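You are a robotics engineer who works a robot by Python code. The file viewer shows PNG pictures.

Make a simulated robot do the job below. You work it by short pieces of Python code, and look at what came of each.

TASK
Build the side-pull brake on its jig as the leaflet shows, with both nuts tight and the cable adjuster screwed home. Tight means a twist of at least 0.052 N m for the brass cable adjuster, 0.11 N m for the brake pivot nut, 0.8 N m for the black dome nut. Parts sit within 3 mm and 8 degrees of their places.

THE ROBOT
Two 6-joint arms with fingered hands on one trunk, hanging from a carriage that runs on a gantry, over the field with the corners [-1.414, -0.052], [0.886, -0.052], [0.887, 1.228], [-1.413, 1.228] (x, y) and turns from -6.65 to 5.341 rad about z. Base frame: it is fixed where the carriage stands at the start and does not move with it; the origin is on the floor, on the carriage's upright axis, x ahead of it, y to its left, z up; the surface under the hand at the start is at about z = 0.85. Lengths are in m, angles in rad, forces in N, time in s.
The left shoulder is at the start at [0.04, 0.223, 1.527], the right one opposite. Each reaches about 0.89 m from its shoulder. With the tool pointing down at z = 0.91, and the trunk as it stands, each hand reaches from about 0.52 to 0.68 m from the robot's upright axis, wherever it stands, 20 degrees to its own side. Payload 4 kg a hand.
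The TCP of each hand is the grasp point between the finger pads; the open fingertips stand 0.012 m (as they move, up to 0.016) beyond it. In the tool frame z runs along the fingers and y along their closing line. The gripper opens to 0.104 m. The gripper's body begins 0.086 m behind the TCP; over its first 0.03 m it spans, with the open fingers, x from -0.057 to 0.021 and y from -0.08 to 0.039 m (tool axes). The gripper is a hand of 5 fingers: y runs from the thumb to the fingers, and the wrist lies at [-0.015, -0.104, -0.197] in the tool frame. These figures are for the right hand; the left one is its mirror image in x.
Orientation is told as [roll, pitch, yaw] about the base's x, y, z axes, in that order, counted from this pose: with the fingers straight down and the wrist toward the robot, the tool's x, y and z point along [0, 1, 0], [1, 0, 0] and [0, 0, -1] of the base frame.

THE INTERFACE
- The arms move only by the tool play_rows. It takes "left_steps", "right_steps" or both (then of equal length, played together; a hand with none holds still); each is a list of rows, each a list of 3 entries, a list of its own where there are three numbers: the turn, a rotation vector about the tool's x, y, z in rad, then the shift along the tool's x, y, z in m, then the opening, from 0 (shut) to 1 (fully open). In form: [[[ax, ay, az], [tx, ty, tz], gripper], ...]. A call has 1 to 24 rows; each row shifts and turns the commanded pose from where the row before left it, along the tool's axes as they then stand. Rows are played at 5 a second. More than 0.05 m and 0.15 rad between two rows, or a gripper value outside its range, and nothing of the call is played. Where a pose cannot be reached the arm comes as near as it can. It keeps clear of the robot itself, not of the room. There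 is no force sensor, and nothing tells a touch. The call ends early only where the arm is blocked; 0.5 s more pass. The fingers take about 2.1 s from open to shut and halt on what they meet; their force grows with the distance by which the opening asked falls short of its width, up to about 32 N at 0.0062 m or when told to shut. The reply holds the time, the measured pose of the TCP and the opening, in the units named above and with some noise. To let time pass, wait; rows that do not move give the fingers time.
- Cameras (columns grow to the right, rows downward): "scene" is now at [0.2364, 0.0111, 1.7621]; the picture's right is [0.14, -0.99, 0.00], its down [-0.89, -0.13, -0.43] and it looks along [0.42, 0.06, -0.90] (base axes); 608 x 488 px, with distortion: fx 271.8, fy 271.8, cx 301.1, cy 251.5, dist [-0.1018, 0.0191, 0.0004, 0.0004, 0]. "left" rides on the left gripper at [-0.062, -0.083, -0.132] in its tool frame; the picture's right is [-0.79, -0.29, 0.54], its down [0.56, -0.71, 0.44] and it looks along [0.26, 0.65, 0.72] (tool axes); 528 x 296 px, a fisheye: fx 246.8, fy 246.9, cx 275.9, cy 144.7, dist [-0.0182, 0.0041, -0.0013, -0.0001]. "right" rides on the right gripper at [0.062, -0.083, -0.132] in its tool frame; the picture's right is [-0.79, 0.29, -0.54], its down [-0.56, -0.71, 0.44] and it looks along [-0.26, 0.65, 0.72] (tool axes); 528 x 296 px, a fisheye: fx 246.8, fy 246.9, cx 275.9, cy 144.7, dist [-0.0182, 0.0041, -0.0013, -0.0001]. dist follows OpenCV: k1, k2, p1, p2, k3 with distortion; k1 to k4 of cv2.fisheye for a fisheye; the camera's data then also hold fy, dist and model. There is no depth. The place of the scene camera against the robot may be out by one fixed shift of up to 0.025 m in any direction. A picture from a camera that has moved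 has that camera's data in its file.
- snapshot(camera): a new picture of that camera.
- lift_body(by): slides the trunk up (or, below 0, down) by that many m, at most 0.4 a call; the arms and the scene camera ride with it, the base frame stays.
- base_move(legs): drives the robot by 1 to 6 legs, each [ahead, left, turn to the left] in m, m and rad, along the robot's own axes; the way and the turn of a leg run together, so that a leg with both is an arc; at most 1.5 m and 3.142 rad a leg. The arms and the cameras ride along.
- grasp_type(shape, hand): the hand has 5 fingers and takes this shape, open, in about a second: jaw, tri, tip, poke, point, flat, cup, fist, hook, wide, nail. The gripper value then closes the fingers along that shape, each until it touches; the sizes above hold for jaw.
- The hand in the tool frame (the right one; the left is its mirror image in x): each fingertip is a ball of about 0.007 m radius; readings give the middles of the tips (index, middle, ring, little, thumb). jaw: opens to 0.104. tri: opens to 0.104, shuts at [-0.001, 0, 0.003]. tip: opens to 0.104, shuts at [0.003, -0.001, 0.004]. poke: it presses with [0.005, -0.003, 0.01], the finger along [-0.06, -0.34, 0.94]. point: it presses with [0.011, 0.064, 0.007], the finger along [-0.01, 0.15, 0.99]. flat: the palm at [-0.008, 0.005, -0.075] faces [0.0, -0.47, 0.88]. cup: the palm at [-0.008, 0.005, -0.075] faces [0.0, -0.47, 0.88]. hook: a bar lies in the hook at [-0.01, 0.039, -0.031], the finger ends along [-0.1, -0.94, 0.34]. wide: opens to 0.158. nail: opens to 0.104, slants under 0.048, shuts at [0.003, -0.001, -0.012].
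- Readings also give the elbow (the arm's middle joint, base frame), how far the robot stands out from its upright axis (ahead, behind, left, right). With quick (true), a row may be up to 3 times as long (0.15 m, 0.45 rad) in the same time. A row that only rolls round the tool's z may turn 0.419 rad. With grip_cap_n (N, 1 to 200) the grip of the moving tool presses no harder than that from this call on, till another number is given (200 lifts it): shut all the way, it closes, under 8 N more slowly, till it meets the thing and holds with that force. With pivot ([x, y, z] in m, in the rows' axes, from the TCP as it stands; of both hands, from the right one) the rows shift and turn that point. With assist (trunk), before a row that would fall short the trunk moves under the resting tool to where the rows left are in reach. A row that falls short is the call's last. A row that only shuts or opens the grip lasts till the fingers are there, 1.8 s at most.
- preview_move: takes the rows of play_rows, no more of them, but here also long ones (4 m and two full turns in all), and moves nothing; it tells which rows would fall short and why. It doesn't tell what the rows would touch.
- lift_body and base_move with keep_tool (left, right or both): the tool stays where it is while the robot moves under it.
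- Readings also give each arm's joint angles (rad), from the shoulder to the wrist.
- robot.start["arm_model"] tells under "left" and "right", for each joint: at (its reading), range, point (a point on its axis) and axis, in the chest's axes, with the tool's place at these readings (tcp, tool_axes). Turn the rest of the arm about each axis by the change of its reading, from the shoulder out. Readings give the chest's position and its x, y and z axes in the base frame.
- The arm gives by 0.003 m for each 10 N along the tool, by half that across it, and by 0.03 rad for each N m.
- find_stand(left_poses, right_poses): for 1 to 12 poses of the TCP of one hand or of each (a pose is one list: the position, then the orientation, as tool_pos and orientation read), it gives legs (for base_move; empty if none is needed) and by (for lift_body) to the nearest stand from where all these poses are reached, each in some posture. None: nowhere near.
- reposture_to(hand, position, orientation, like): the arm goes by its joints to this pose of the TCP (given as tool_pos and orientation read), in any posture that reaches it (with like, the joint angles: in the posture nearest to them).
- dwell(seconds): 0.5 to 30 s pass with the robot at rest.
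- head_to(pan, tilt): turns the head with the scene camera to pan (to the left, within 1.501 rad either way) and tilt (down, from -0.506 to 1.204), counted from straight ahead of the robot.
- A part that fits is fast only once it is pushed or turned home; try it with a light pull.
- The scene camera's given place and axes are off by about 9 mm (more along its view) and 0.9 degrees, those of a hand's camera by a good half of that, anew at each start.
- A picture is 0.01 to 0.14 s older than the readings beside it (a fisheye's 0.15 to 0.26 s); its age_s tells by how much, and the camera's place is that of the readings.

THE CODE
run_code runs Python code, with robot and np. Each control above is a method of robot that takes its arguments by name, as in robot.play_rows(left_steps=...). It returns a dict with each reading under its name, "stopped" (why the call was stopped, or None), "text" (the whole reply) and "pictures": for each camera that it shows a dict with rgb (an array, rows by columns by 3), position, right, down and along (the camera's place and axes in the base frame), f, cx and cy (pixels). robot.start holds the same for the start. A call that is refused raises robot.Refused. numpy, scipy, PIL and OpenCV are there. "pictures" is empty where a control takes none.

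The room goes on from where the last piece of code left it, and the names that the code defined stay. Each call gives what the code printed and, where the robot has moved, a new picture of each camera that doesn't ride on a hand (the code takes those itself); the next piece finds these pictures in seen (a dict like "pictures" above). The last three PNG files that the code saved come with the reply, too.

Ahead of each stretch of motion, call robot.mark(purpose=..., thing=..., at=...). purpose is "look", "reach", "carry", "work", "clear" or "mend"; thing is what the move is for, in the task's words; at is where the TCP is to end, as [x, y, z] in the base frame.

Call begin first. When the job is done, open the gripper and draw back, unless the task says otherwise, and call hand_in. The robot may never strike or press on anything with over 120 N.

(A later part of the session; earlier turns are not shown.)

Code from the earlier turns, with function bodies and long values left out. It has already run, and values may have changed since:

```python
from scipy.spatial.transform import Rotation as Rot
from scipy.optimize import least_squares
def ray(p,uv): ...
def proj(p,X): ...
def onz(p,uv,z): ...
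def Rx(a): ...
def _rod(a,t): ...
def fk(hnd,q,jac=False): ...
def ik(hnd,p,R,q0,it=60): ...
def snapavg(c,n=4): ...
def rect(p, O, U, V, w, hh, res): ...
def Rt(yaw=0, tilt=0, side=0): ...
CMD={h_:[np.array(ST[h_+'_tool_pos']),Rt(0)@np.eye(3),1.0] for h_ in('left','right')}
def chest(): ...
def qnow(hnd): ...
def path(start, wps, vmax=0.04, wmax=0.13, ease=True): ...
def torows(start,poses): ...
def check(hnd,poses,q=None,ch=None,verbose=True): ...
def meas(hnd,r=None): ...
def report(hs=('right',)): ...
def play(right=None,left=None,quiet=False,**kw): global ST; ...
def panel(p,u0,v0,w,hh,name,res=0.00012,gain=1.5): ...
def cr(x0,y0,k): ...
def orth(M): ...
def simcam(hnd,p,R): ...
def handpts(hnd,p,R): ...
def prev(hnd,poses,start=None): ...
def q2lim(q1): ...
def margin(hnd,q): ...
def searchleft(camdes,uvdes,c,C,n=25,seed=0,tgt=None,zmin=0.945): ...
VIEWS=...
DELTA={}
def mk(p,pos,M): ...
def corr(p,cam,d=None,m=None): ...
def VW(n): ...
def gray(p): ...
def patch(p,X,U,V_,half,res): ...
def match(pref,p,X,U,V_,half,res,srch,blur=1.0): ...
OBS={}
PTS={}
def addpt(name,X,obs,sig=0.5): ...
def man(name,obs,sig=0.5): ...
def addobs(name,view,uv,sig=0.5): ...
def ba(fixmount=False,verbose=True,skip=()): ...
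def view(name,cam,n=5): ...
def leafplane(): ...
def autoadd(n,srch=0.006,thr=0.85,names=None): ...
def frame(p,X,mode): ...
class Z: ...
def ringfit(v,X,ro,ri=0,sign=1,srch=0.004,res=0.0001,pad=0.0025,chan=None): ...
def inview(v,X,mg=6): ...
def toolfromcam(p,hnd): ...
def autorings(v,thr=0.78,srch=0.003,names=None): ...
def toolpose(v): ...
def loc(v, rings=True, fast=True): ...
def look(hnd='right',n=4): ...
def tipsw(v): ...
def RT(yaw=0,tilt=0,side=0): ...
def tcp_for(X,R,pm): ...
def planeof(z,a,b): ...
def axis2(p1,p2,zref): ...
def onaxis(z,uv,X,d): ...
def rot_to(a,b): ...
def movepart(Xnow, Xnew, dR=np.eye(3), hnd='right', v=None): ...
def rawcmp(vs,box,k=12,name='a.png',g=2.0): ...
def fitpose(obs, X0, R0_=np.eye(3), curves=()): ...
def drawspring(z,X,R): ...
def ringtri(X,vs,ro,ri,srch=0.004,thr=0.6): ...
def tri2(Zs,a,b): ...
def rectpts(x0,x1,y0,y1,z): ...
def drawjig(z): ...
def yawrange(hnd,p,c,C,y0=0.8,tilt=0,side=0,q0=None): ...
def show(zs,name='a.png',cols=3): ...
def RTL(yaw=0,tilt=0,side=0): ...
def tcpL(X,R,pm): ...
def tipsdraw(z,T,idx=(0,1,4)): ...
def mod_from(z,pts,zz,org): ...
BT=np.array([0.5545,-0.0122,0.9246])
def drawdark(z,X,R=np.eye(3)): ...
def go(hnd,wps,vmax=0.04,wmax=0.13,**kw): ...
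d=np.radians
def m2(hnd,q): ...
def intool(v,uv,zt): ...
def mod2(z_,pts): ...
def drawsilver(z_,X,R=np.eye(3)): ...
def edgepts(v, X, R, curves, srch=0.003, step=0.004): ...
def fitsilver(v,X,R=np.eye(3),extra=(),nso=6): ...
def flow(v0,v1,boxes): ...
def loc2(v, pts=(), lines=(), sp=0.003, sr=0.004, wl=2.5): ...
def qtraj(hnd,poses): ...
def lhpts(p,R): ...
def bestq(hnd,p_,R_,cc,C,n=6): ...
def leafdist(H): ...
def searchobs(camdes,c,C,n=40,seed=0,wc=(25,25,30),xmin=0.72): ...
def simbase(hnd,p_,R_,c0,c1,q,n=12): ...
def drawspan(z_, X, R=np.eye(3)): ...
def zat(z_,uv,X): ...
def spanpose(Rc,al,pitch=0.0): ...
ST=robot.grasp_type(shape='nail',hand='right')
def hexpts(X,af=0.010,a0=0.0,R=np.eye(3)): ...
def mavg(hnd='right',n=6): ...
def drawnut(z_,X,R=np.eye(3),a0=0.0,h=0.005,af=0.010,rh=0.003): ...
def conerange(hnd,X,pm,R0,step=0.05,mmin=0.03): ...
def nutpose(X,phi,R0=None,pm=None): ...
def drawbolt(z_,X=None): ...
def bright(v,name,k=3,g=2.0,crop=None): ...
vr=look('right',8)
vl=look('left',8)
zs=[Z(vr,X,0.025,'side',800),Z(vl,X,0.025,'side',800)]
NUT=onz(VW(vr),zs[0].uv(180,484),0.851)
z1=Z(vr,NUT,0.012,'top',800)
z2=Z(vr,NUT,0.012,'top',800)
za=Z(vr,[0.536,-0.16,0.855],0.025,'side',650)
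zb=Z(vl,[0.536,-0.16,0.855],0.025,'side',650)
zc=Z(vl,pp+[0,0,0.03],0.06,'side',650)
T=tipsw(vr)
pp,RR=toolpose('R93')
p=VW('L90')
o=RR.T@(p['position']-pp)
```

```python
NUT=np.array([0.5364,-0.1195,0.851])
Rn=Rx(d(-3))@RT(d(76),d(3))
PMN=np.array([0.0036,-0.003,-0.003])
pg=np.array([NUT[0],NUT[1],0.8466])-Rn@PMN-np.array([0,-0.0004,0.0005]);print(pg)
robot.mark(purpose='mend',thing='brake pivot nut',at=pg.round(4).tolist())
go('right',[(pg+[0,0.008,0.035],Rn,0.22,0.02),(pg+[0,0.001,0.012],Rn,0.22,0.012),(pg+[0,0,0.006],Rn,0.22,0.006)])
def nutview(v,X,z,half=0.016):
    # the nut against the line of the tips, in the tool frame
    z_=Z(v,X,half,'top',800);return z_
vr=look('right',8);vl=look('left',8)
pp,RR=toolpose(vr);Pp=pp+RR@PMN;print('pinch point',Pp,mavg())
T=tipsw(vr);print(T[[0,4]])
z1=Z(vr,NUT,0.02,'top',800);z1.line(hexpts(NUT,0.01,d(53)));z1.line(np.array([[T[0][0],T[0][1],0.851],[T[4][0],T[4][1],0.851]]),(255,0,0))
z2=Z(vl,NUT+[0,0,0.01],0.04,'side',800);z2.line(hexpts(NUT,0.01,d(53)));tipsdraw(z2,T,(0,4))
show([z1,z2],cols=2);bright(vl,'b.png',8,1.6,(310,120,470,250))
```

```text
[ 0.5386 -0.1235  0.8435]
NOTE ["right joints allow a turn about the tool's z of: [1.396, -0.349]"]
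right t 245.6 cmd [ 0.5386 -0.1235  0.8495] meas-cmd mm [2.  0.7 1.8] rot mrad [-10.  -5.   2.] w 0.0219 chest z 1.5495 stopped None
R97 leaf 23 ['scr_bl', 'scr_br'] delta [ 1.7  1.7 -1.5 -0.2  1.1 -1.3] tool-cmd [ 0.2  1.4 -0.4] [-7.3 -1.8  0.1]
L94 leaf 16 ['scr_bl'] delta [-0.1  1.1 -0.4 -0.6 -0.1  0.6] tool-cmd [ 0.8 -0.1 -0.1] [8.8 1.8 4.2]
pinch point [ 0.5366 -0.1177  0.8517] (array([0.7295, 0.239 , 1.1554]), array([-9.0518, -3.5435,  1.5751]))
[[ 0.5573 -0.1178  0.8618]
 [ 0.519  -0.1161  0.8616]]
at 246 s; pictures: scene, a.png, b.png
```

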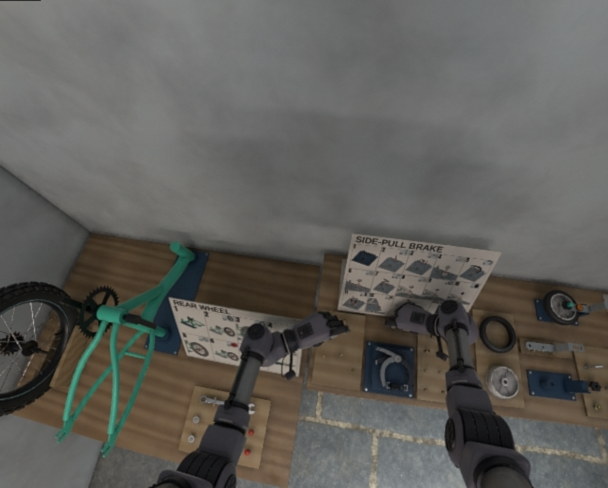

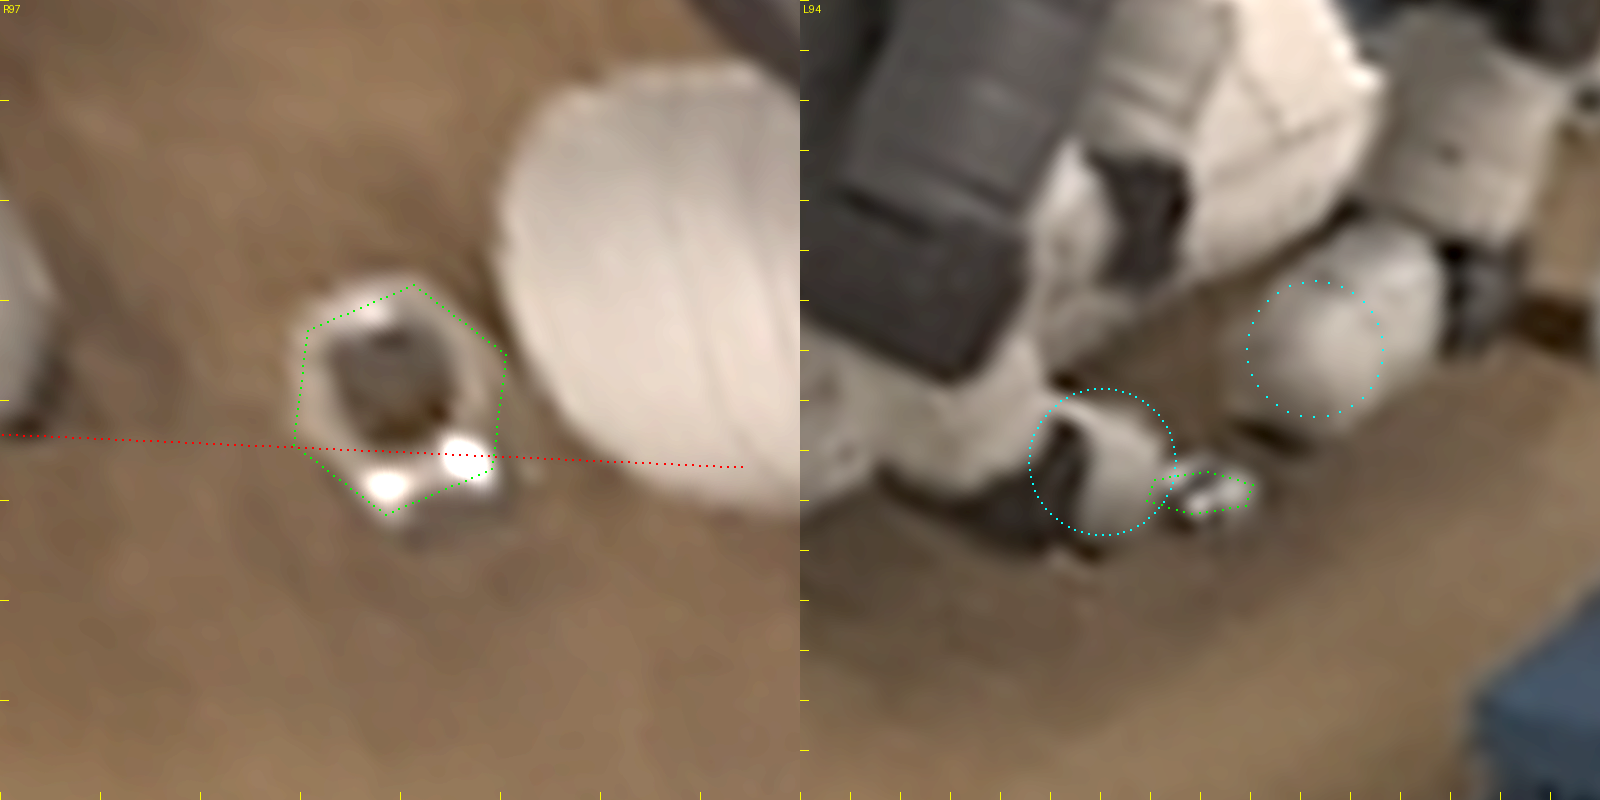

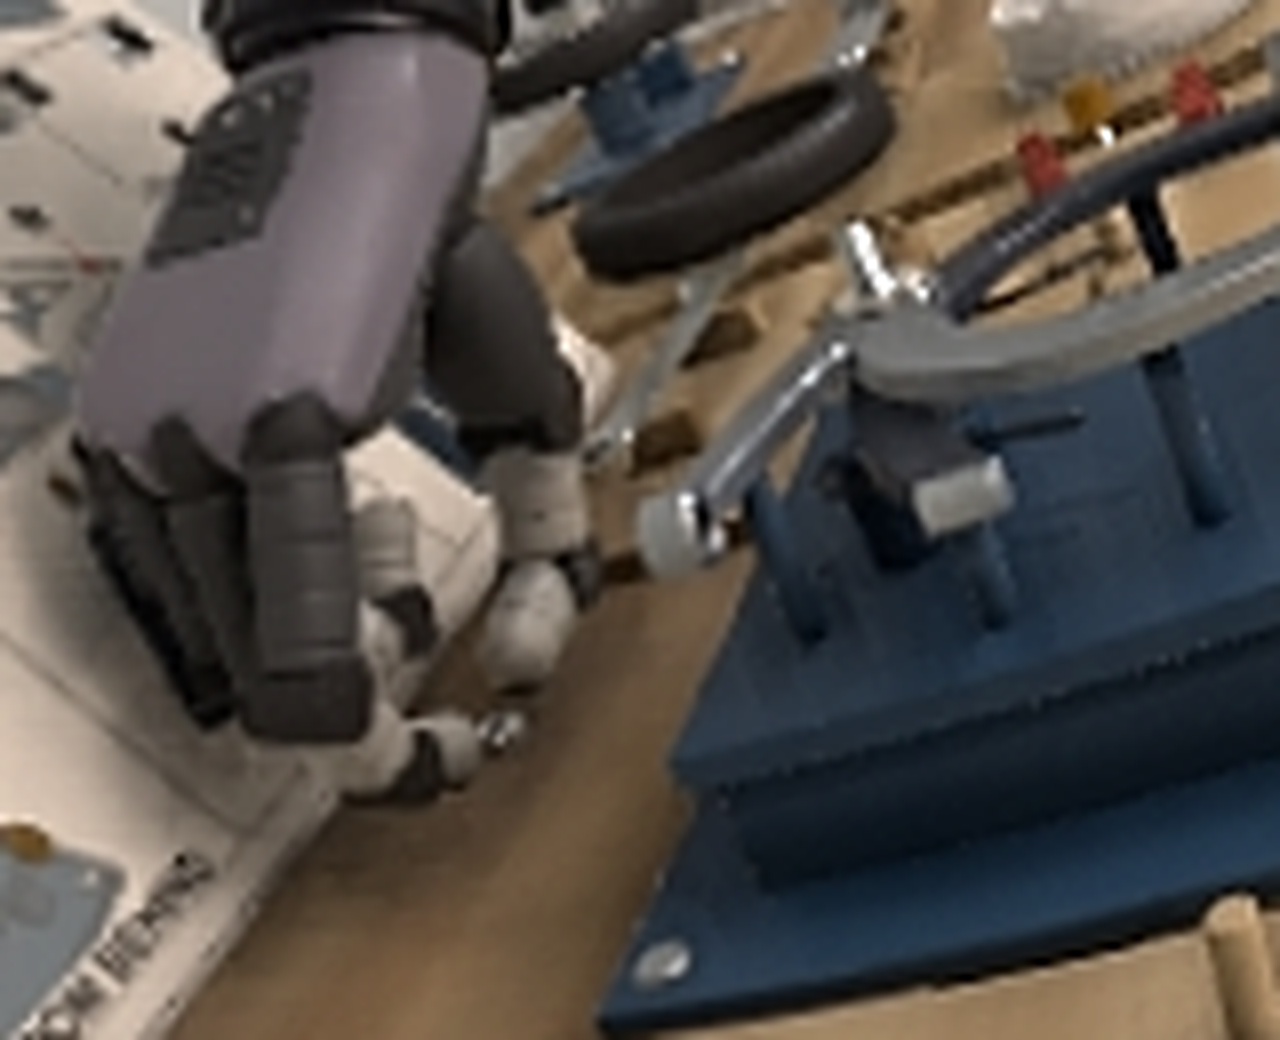

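```python
CUR=np.array([[-0.049,0.0103,-0.043],[-0.031,0.011,-0.028],[-0.049,0.012,-0.076]])
print('leaf clearance now',leafdist(pp+CUR@RR.T)[0]-0.009)
LF=np.array([PTS[k] for k in PTS if k.startswith('lf')]);print(len(LF),np.percentile(leafdist(LF[LF[:,0]<0.74]*[1,1,1])[0],[10,50,90]))
p,R,g=CMD['right']
go('right',[(p+[0,-0.0024,-0.003],R,g,0.004),(p+[0,-0.0024,-0.0062],R,g,0.002)])
vr=look('right',8);vl=look('left',8)
pp,RR=toolpose(vr);Pp=pp+RR@PMN;print('pinch point',Pp,mavg())
T=tipsw(vr);print(T[[0,4]])
z1=Z(vr,NUT,0.02,'top',800);z1.line(hexpts(NUT,0.01,d(53)));z1.line(np.array([[T[0][0],T[0][1],0.851],[T[4][0],T[4][1],0.851]]),(255,0,0))
z2=Z(vl,NUT+[0,0,0.005],0.025,'side',800);z2.line(hexpts(NUT,0.01,d(53)));tipsdraw(z2,T,(0,4))
show([z1,z2],cols=2);bright(vl,'b.png',8,1.6,(310,120,470,250))
```

```text
leaf clearance now [0.0121 0.0182 0.0303]
111 [0.0125 0.0143 0.0161]
NOTE ["right joints allow a turn about the tool's z of: [1.222, -0.175]"]
right t 246.7 cmd [ 0.5386 -0.1259  0.8433] meas-cmd mm [-0.5 -2.   0.9] rot mrad [-12.   1.   3.] w 0.0236 chest z 1.5495 stopped None
R98 leaf 0 ['scr_bl', 'scr_br'] delta [ 0.4  0.2 -0.5  0.3  0.4 -0.3] tool-cmd [-0.4  0.8  1.7] [-9.3  0.2  0.7]
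L95 leaf 1 ['scr_bl'] delta [-0.4  1.4 -0.5 -0.4  0.   0.5] tool-cmd [ 0.6 -0.1 -0.2] [8.5 2.4 4.1]
pinch point [ 0.536  -0.1206  0.8475] (array([-0.646 ,  0.4273,  2.0557]), array([-9.7442,  0.0709,  1.2256]))
[[ 0.5567 -0.1208  0.8576]
 [ 0.5197 -0.1188  0.8578]]
at 247 s; pictures: scene, a.png, b.png
```

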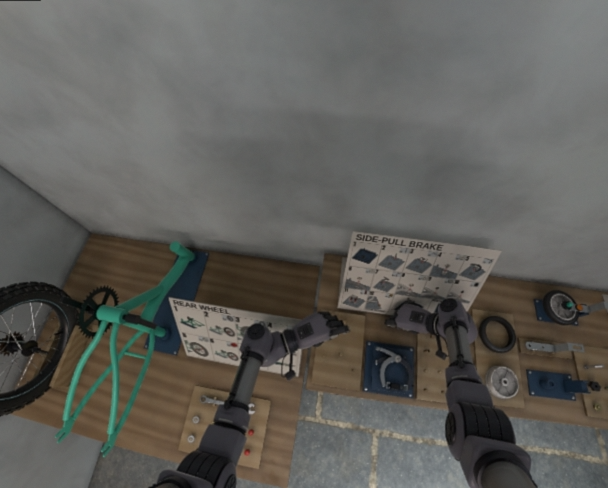

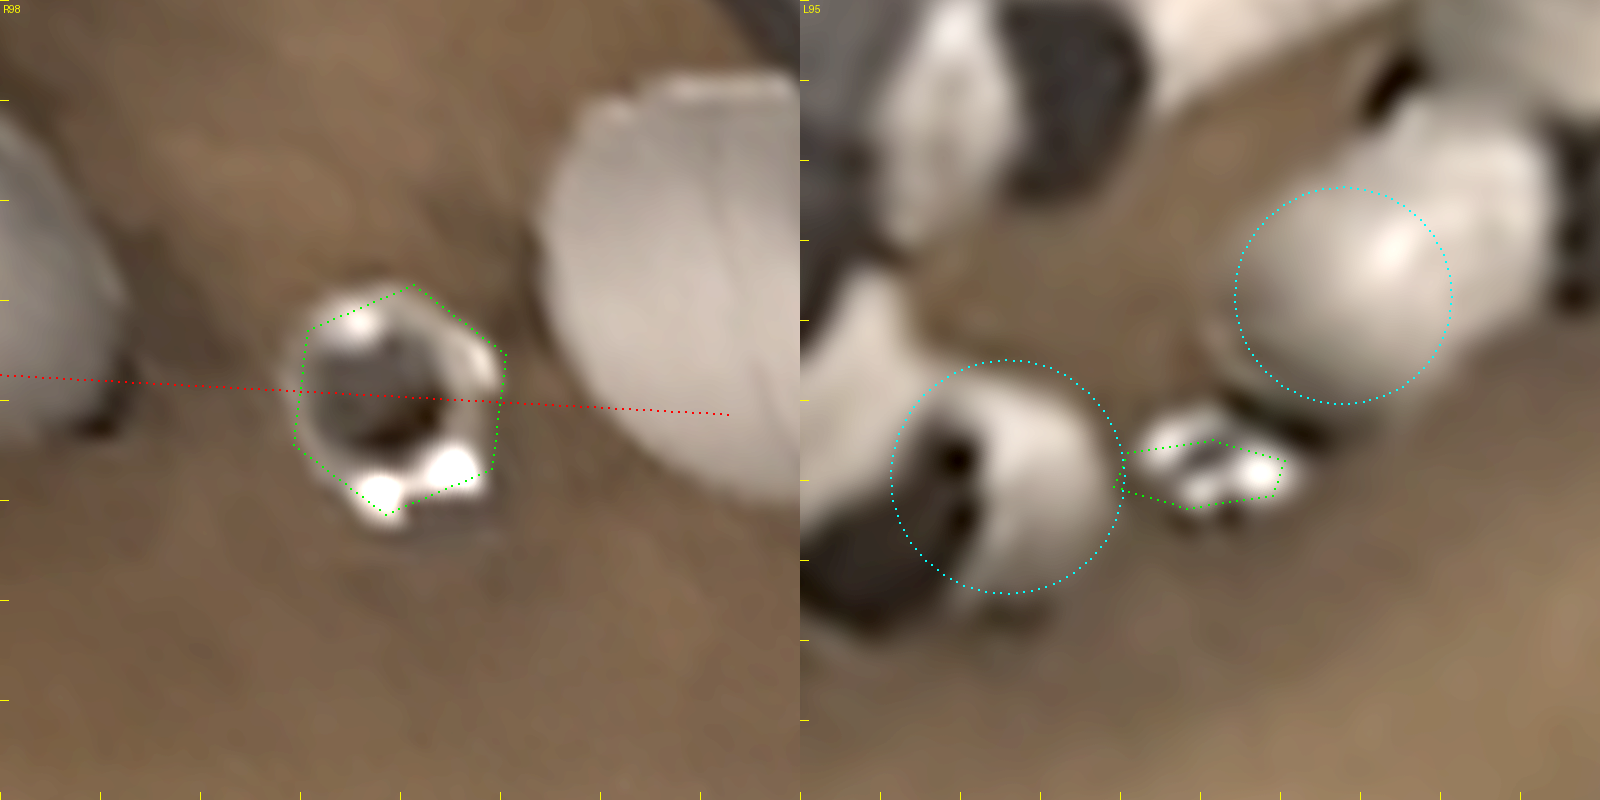

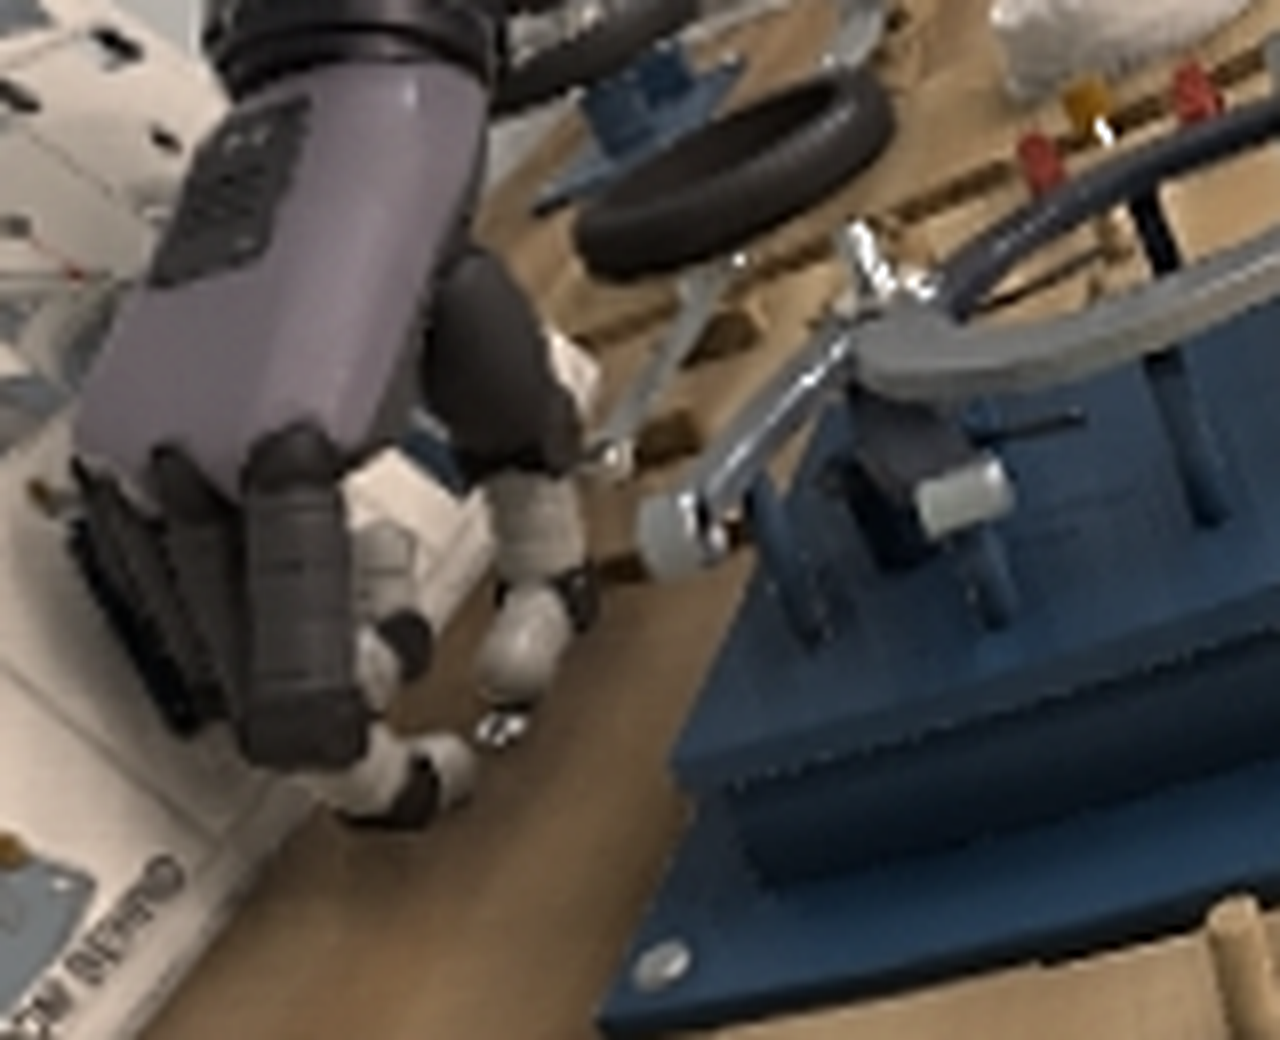

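```python
LFOLD={k:(PTS.pop(k),OBS.pop(k)) for k in list(PTS) if k.startswith('lf')}
_ld=leafdist
def leafdist(H):
    a,b=_ld(H);return np.maximum((H[:,1]+0.167)*0.868+(H[:,2]-0.85)*0.497-0.0145,H[:,0]-0.745),b
go('right',[(None,None,0.0),(None,None,0.0),(None,None,0.0)],grip_cap_n=5)
print(mavg(),ST['right_fingertips'])
```

```text
NOTE ["right joints allow a turn about the tool's z of: [1.222, -0.175]"]
right t 248.4 cmd [ 0.5386 -0.1259  0.8433] meas-cmd mm [ 0.3 -1.1  2.5] rot mrad [-7. -2.  1.] w 0.0047 chest z 1.5494 stopped None
(array([-0.5111, -0.6379,  2.3901]), array([-6.3033, -0.4534, -1.3896])) [[0.006, 0.0048, -0.0116], [-0.0103, -0.0043, -0.0511], [-0.0256, -0.0072, -0.0599], [-0.0425, -0.0099, -0.0647], [0.001, -0.0134, -0.0128]]
at 248 s; pictures: scene
```

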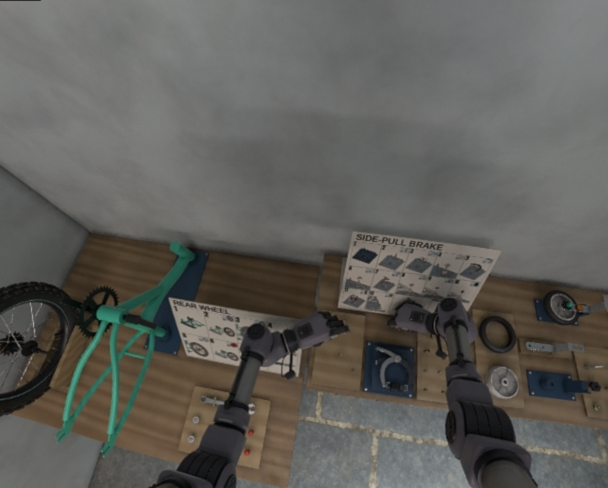

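```python
def autoadd(v,s): return 0
def loc(v,rings=True,fast=True):
    cam,p=VIEWS[v];DELTA[v]=np.zeros(6) if cam=='right' else LDEL.copy()
    rg=autorings(v,0.72,srch=0.004) if rings else []
    ks=[k for k in PTS if v in OBS[k]];X=np.array([PTS[k] for k in ks]).reshape(-1,3);uv=np.array([OBS[k][v][0] for k in ks]).reshape(-1,2)
    d0=DELTA[v].copy()
    def f(d_):
        e=(proj(corr(p,cam,d_),X).reshape(-1,2)-uv)/0.3 if len(ks) else np.zeros((0,2))
        return np.r_[e.ravel(),(d_-d0)/np.array([.002]*3+[.0008]*3)]
    DELTA[v]=least_squares(f,d0,x_scale=1e-3).x
    pp,RR=toolpose(v)
    print(v,rg,'delta',(DELTA[v]*1000).round(1),'tool-cmd',((pp-p['cmd'][0])*1000).round(1),(Rot.from_matrix(RR@p['cmd'][1].T).as_rotvec()*1000).round(1))
LDEL=np.mean([DELTA[k] for k in ('L90','L91','L92','L93')],0)
vr=look('right',8);vl=look('left',8)
pp,RR=toolpose(vr);Pp=pp+RR@PMN;print('pinch point',Pp)
T=tipsw(vr);print(T[[0,4]])
z1=Z(vr,NUT,0.02,'top',800);z1.line(hexpts(NUT,0.01,d(53)));z1.line(np.array([[T[0][0],T[0][1],0.851],[T[4][0],T[4][1],0.851]]),(255,0,0))
z2=Z(vl,NUT+[0,0,0.005],0.025,'side',800);z2.line(hexpts(NUT,0.01,d(53)));tipsdraw(z2,T,(0,4))
show([z1,z2],cols=2)
rawcmp(['R92b','R93',vr],(255,172,295,212),16,'b.png',2.2)
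```

```text
R99 ['scr_br'] delta [ 0.6  0.5  0.1 -0.7  0.8 -0.3] tool-cmd [-1.2  0.2  2. ] [-5.7  0.  -1.3]
L96 ['scr_bl'] delta [-0.8  0.7 -0.4 -0.5 -0.1  0.9] tool-cmd [ 0.6 -0.6  0.4] [7.8 1.7 4.3]
pinch point [ 0.5352 -0.1213  0.8479]
[[ 0.5429 -0.1202  0.8568]
 [ 0.524  -0.1206  0.8572]]
at 248 s; pictures: a.png, b.png
```

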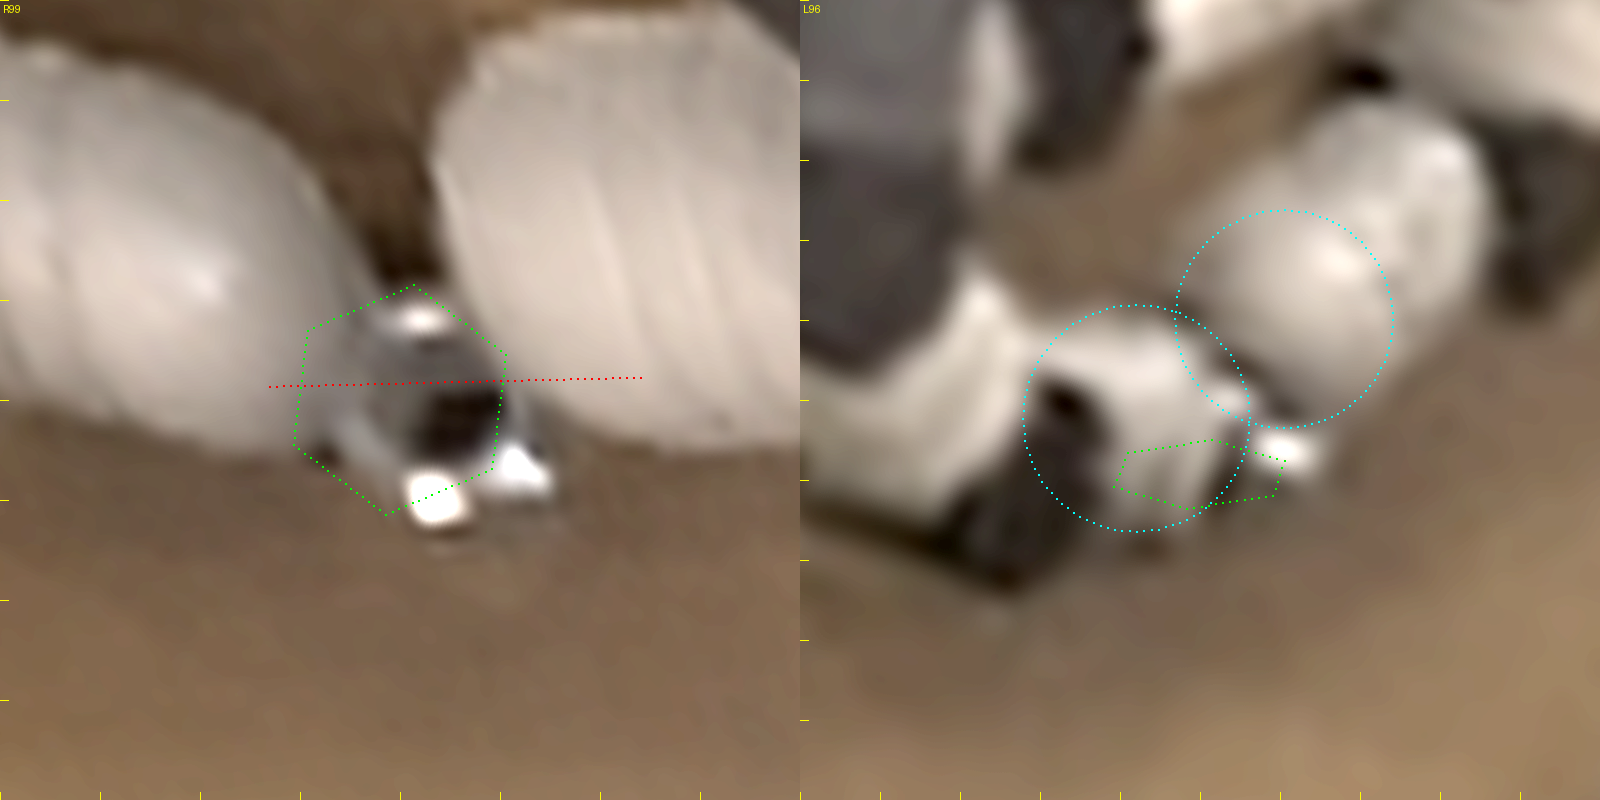

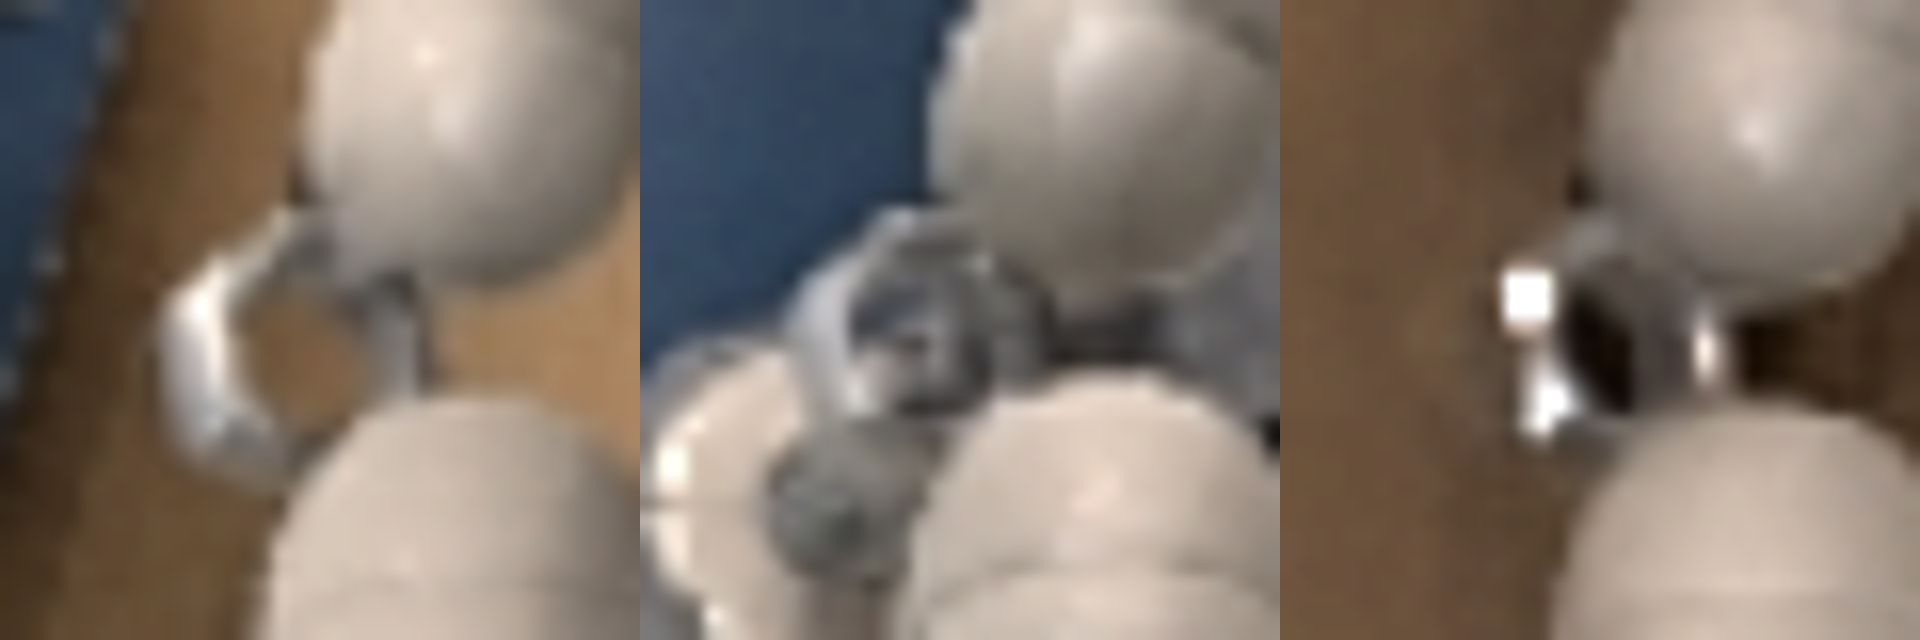

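```python
p,R,g=CMD['right']
robot.mark(purpose='carry',thing='brake pivot nut',at=[0.556,-0.016,0.925])
go('right',[(p+[0,0.001,0.006],R,0.0,0.003),(p+[0,0.012,0.02],R,0.0,0.005)])
v0=vr;vr=look('right',8);vl=look('left',8)
print(ST['right_fingertips'])
pp,RR=toolpose(vr);Xn=pp+RR@np.array([0.0045,-0.0042,-0.004])
rawcmp([v0,vr],(255,172,295,212),20,'b.png',2.2)
zs=[Z(vr,Xn,0.012,'side',650),drawnut(Z(vr,Xn,0.012,'side',650),Xn,a0=d(-10),h=0.004),drawnut(Z(vl,Xn,0.015,'side',650),Xn,a0=d(-10),h=0.004)]
show(zs)
```

```text
NOTE ["right joints allow a turn about the tool's z of: [1.396, -0.524]"]
right t 250.3 cmd [ 0.5386 -0.1139  0.8633] meas-cmd mm [ 1.3 -0.4 -0.7] rot mrad [-4. -4.  1.] w 0.0037 chest z 1.5494 stopped None
R100 ['scr_bl', 'scr_br'] delta [ 0.2  2.6  3.4  0.7 -0.2 -1.9] tool-cmd [ 1.1  0.5 -2.2] [-4.8  0.3  0.6]
L97 ['scr_bl', 'scr_fl'] delta [ 1.6  1.7  1.2 -0.4  0.1  1.8] tool-cmd [ 1.3 -0.2  1.1] [10.4  2.4  5.6]
[[0.006, 0.0048, -0.0116], [-0.01, -0.0026, -0.0536], [-0.0268, -0.0055, -0.0621], [-0.0428, -0.0078, -0.0672], [0.0001, -0.0142, -0.0124]]
at 250 s; pictures: scene, b.png, a.png
```

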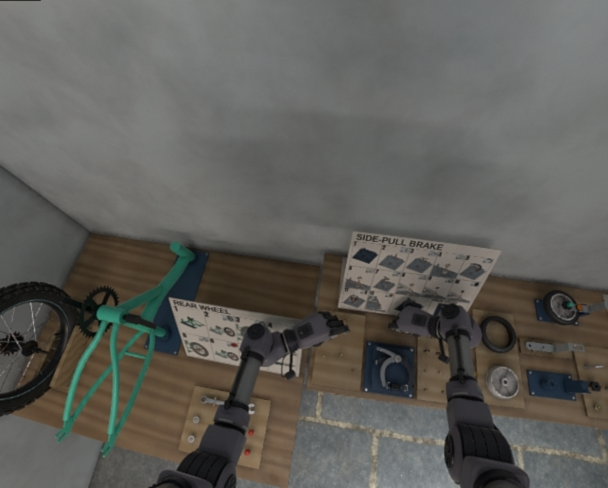

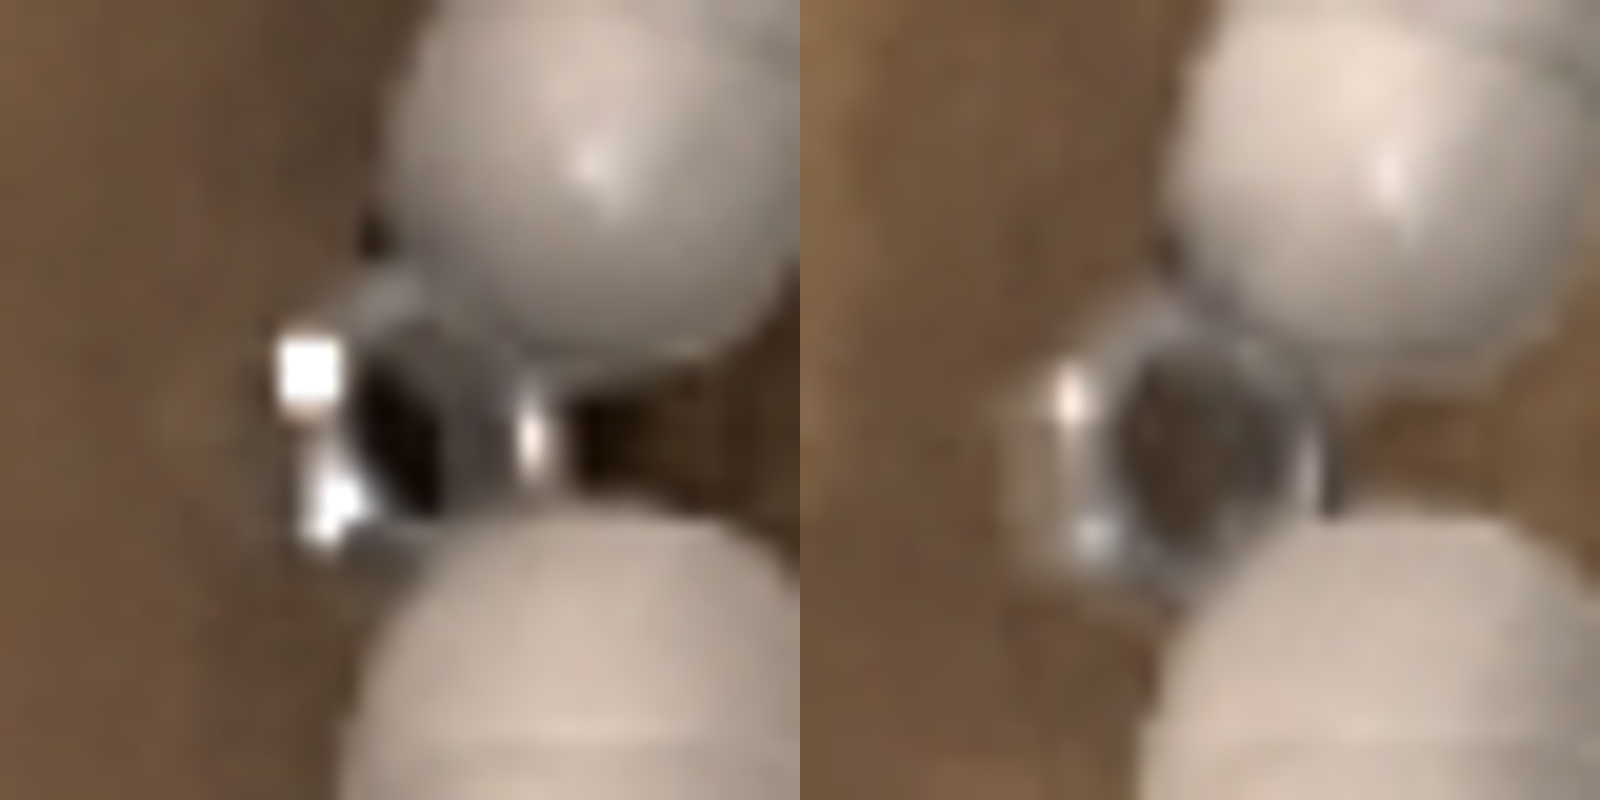

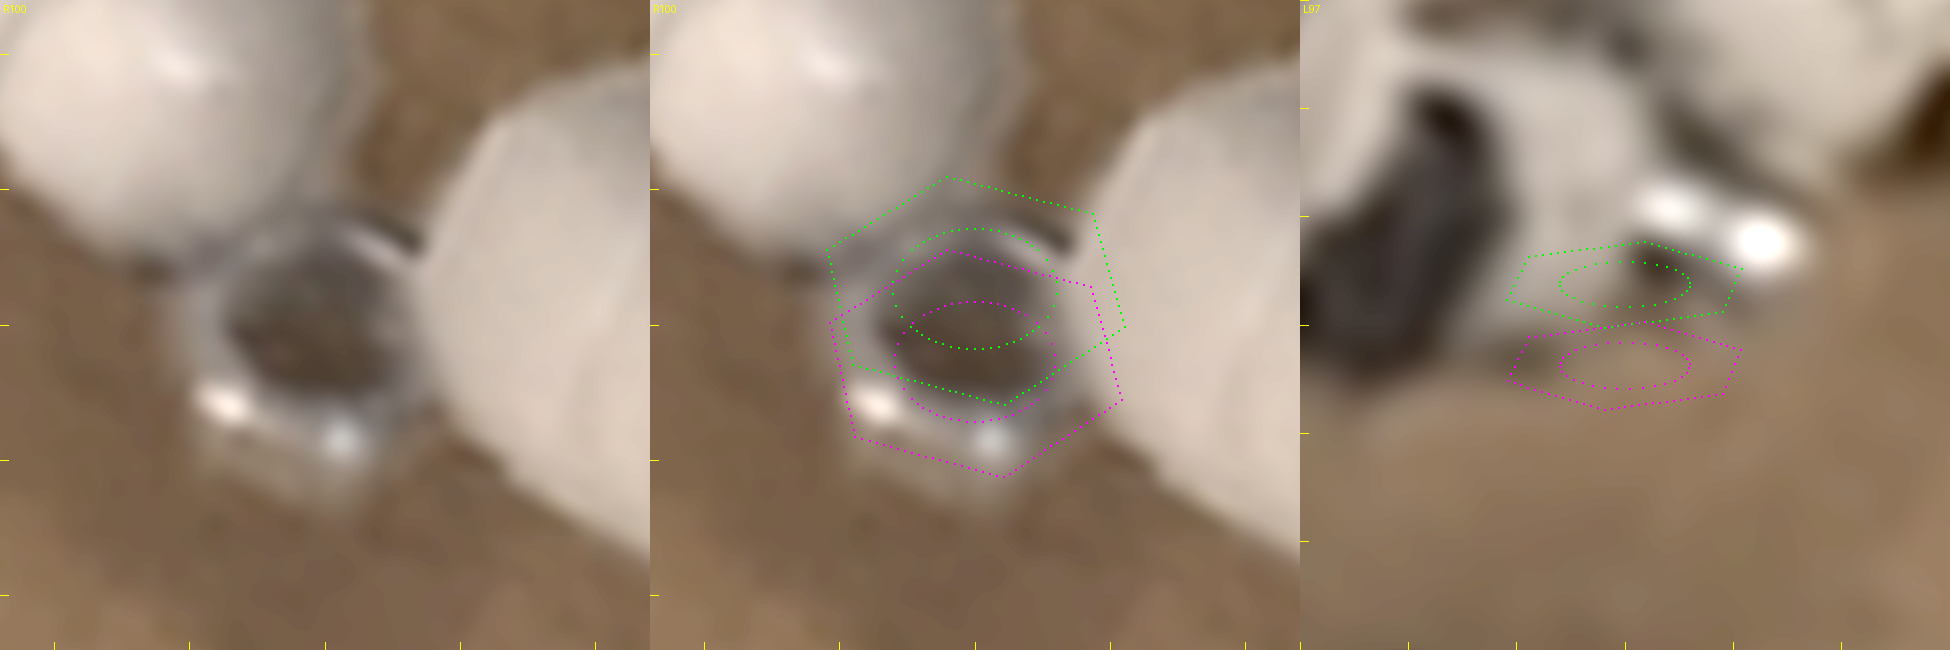

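```python
def loc(v,rings=True,fast=True):
    cam,p=VIEWS[v]
    if cam=='left' and LDEL is not None:
        DELTA[v]=LDEL.copy();return
    DELTA[v]=np.zeros(6)
    rg=autorings(v,0.78,srch=0.003) if rings else []
    ks=[k for k in PTS if v in OBS[k]];X=np.array([PTS[k] for k in ks]).reshape(-1,3);uv=np.array([OBS[k][v][0] for k in ks]).reshape(-1,2)
    def f(d_):
        e=(proj(corr(p,cam,d_),X).reshape(-1,2)-uv)/0.5 if len(ks) else np.zeros((0,2))
        return np.r_[e.ravel(),d_/np.array([.0015]*3+[.0006]*3)]
    DELTA[v]=least_squares(f,DELTA[v],x_scale=1e-3).x
    pp,RR=toolpose(v)
    print(v,rg,'delta',(DELTA[v]*1000).round(1),'tool-cmd',((pp-p['cmd'][0])*1000).round(1),(Rot.from_matrix(RR@p['cmd'][1].T).as_rotvec()*1000).round(1))
ST=robot.dwell(seconds=2.0)
v1=vr;vr=look('right',8);vl=look('left',8)
print(ST['right_fingertips'])
rawcmp([v0,v1,vr],(255,177,290,212),18,'b.png',2.2)
pp,RR=toolpose(vr);Xn=pp+RR@np.array([0.0045,-0.0042,-0.002])
zs=[drawnut(Z(vr,Xn,0.012,'side',650),Xn,a0=d(-10),h=0.004),Z(vl,Xn,0.015,'side',650),tipsdraw(drawnut(Z(vl,Xn,0.015,'side',650),Xn,a0=d(-10),h=0.004),tipsw(vr),(0,4))]
show(zs)
```

```text
R101 ['scr_bl', 'scr_br'] delta [ 0.8  1.1  1.2  0.3  0.8 -1. ] tool-cmd [ 0.6  1.1 -1.2] [-4.5 -1.9 -1.5]
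[[0.006, 0.0048, -0.0116], [-0.01, -0.0026, -0.0536], [-0.0268, -0.0055, -0.0621], [-0.0428, -0.0078, -0.0672], [0.0001, -0.0142, -0.0124]]
at 252 s; pictures: scene, b.png, a.png
```

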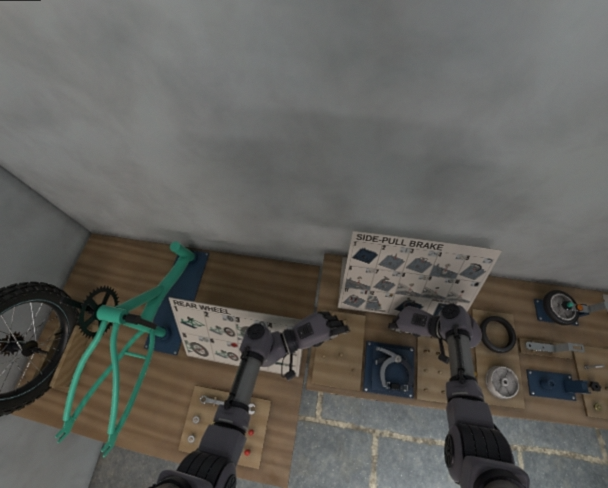

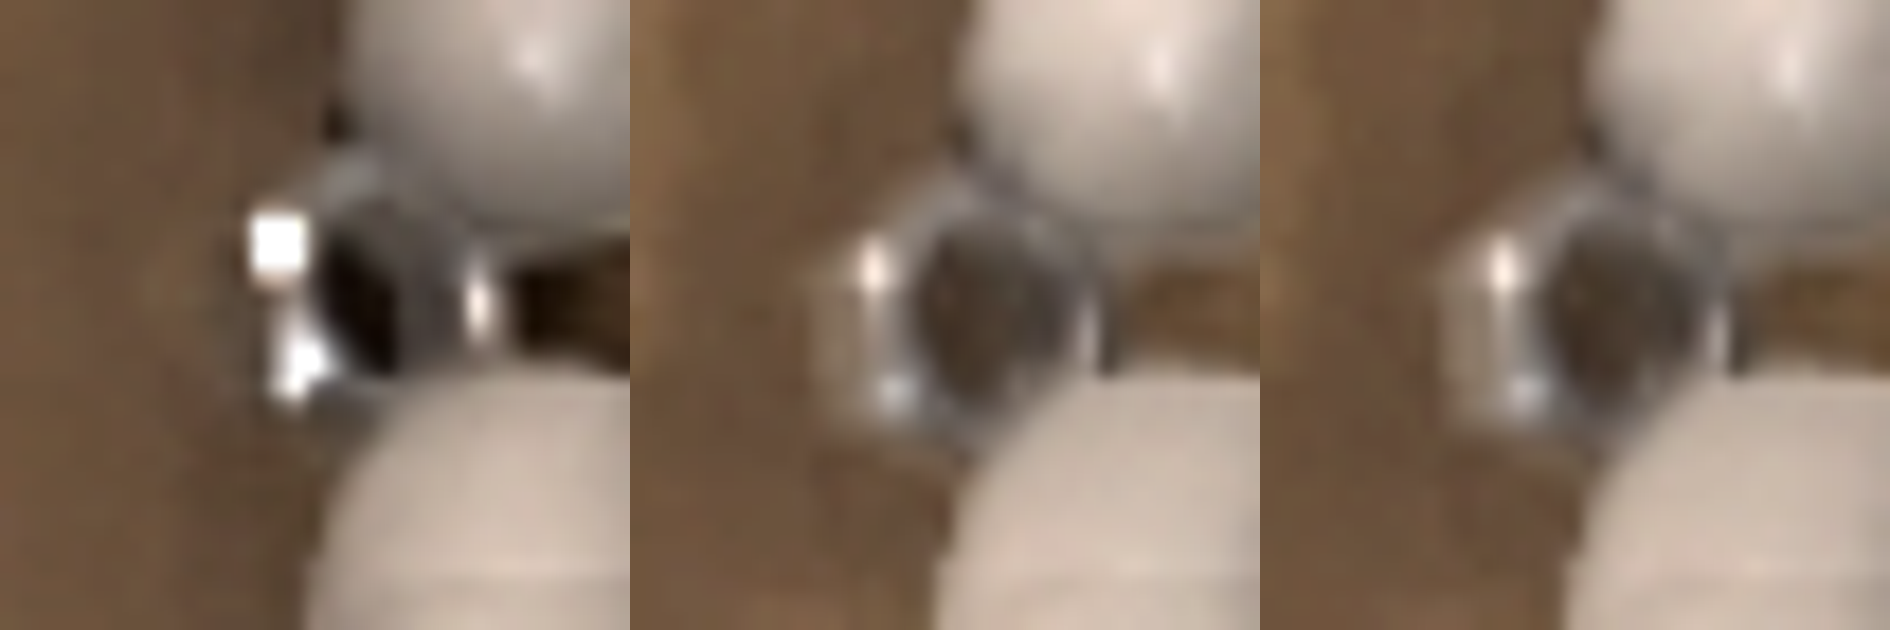

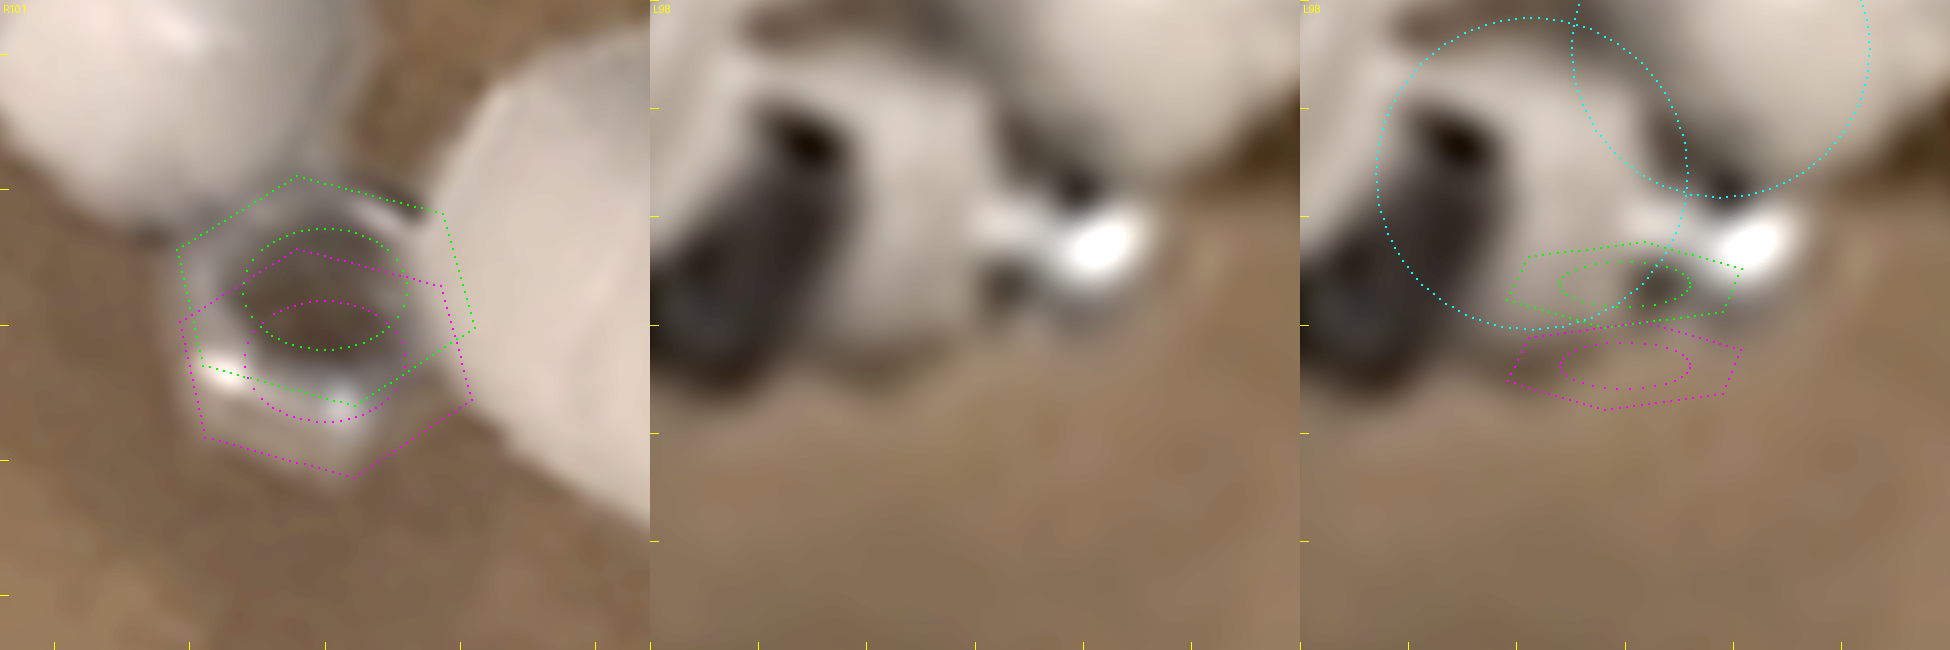

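```python
NutT=np.array([0.0052,-0.0042,-0.0025]);Rn=CMD['right'][1].copy()
cr=conerange('right',BT+[0,0,0.002],NutT,Rn);print(cr)
PH0=d(cr[1][0]-3)
BN=np.array([0.0,0.0014,0.0007])
p,R,g=CMD['right']
p1,R1=nutpose([0.54,-0.085,0.905],d(10));p2,R2=nutpose([0.55,-0.04,0.937],PH0-d(15));p3,R3=nutpose(BT+[0,0,0.009],PH0-d(3));p4,R4=nutpose(BT+[0,0,0.0055],PH0)
go('right',[(p1,R1,0.0,0.02),(p2,R2,0.0,0.02),(p3,R3,0.0,0.015),(p4,R4,0.0,0.005)])
v1=vr;vr=look('right',8);vl=look('left',8)
pp,RR=toolpose(vr);Xn=pp+RR@NutT;print('nut est',Xn,ST['right_width'],ST['right_fingertips'])
A0=d(-10)+PH0
zs=[Z(vr,BT+[0,0,0.003],0.016,'side',800),Z(vl,BT+[0,0,0.003],0.016,'side',800),drawbolt(drawnut(Z(vr,BT+[0,0,0.003],0.016,'side',800),Xn,a0=A0,h=0.004)),drawbolt(drawnut(Z(vl,BT+[0,0,0.003],0.016,'side',800),Xn,a0=A0,h=0.004))]
show(zs,cols=2)
rawcmp([v1,vr],(255,177,290,212),18,'b.png',2.2)
```

```text
[(-88, array([-0.43, -0.15,  1.66, -0.48, -0.56,  0.41]), np.float64(1.89)), (65, array([ 0.15,  0.06,  1.29,  0.54, -1.97, -2.45]), np.float64(0.97))]
NOTE ["right joints allow a turn about the tool's z of: [2.793, -0.175]"]
right t 254.7 cmd [ 0.5614 -0.0139  0.9275] meas-cmd mm [ 1.  -0.3  0.3] rot mrad [-7. -8. -3.] w 0.0001 chest z 1.5494 stopped None
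R102 [] delta [0. 0. 0. 0. 0. 0.] tool-cmd [-0.8  0.2  0.2] [-6.  -6.8 -5.2]
nut est [ 0.5537 -0.0134  0.9295] 0.0001 [[0.0056, 0.0012, -0.0137], [-0.0099, -0.0031, -0.0568], [-0.0274, -0.0048, -0.0636], [-0.0431, -0.0071, -0.0691], [-0.0005, -0.0096, -0.0143]]
at 255 s; pictures: scene, a.png, b.png
```

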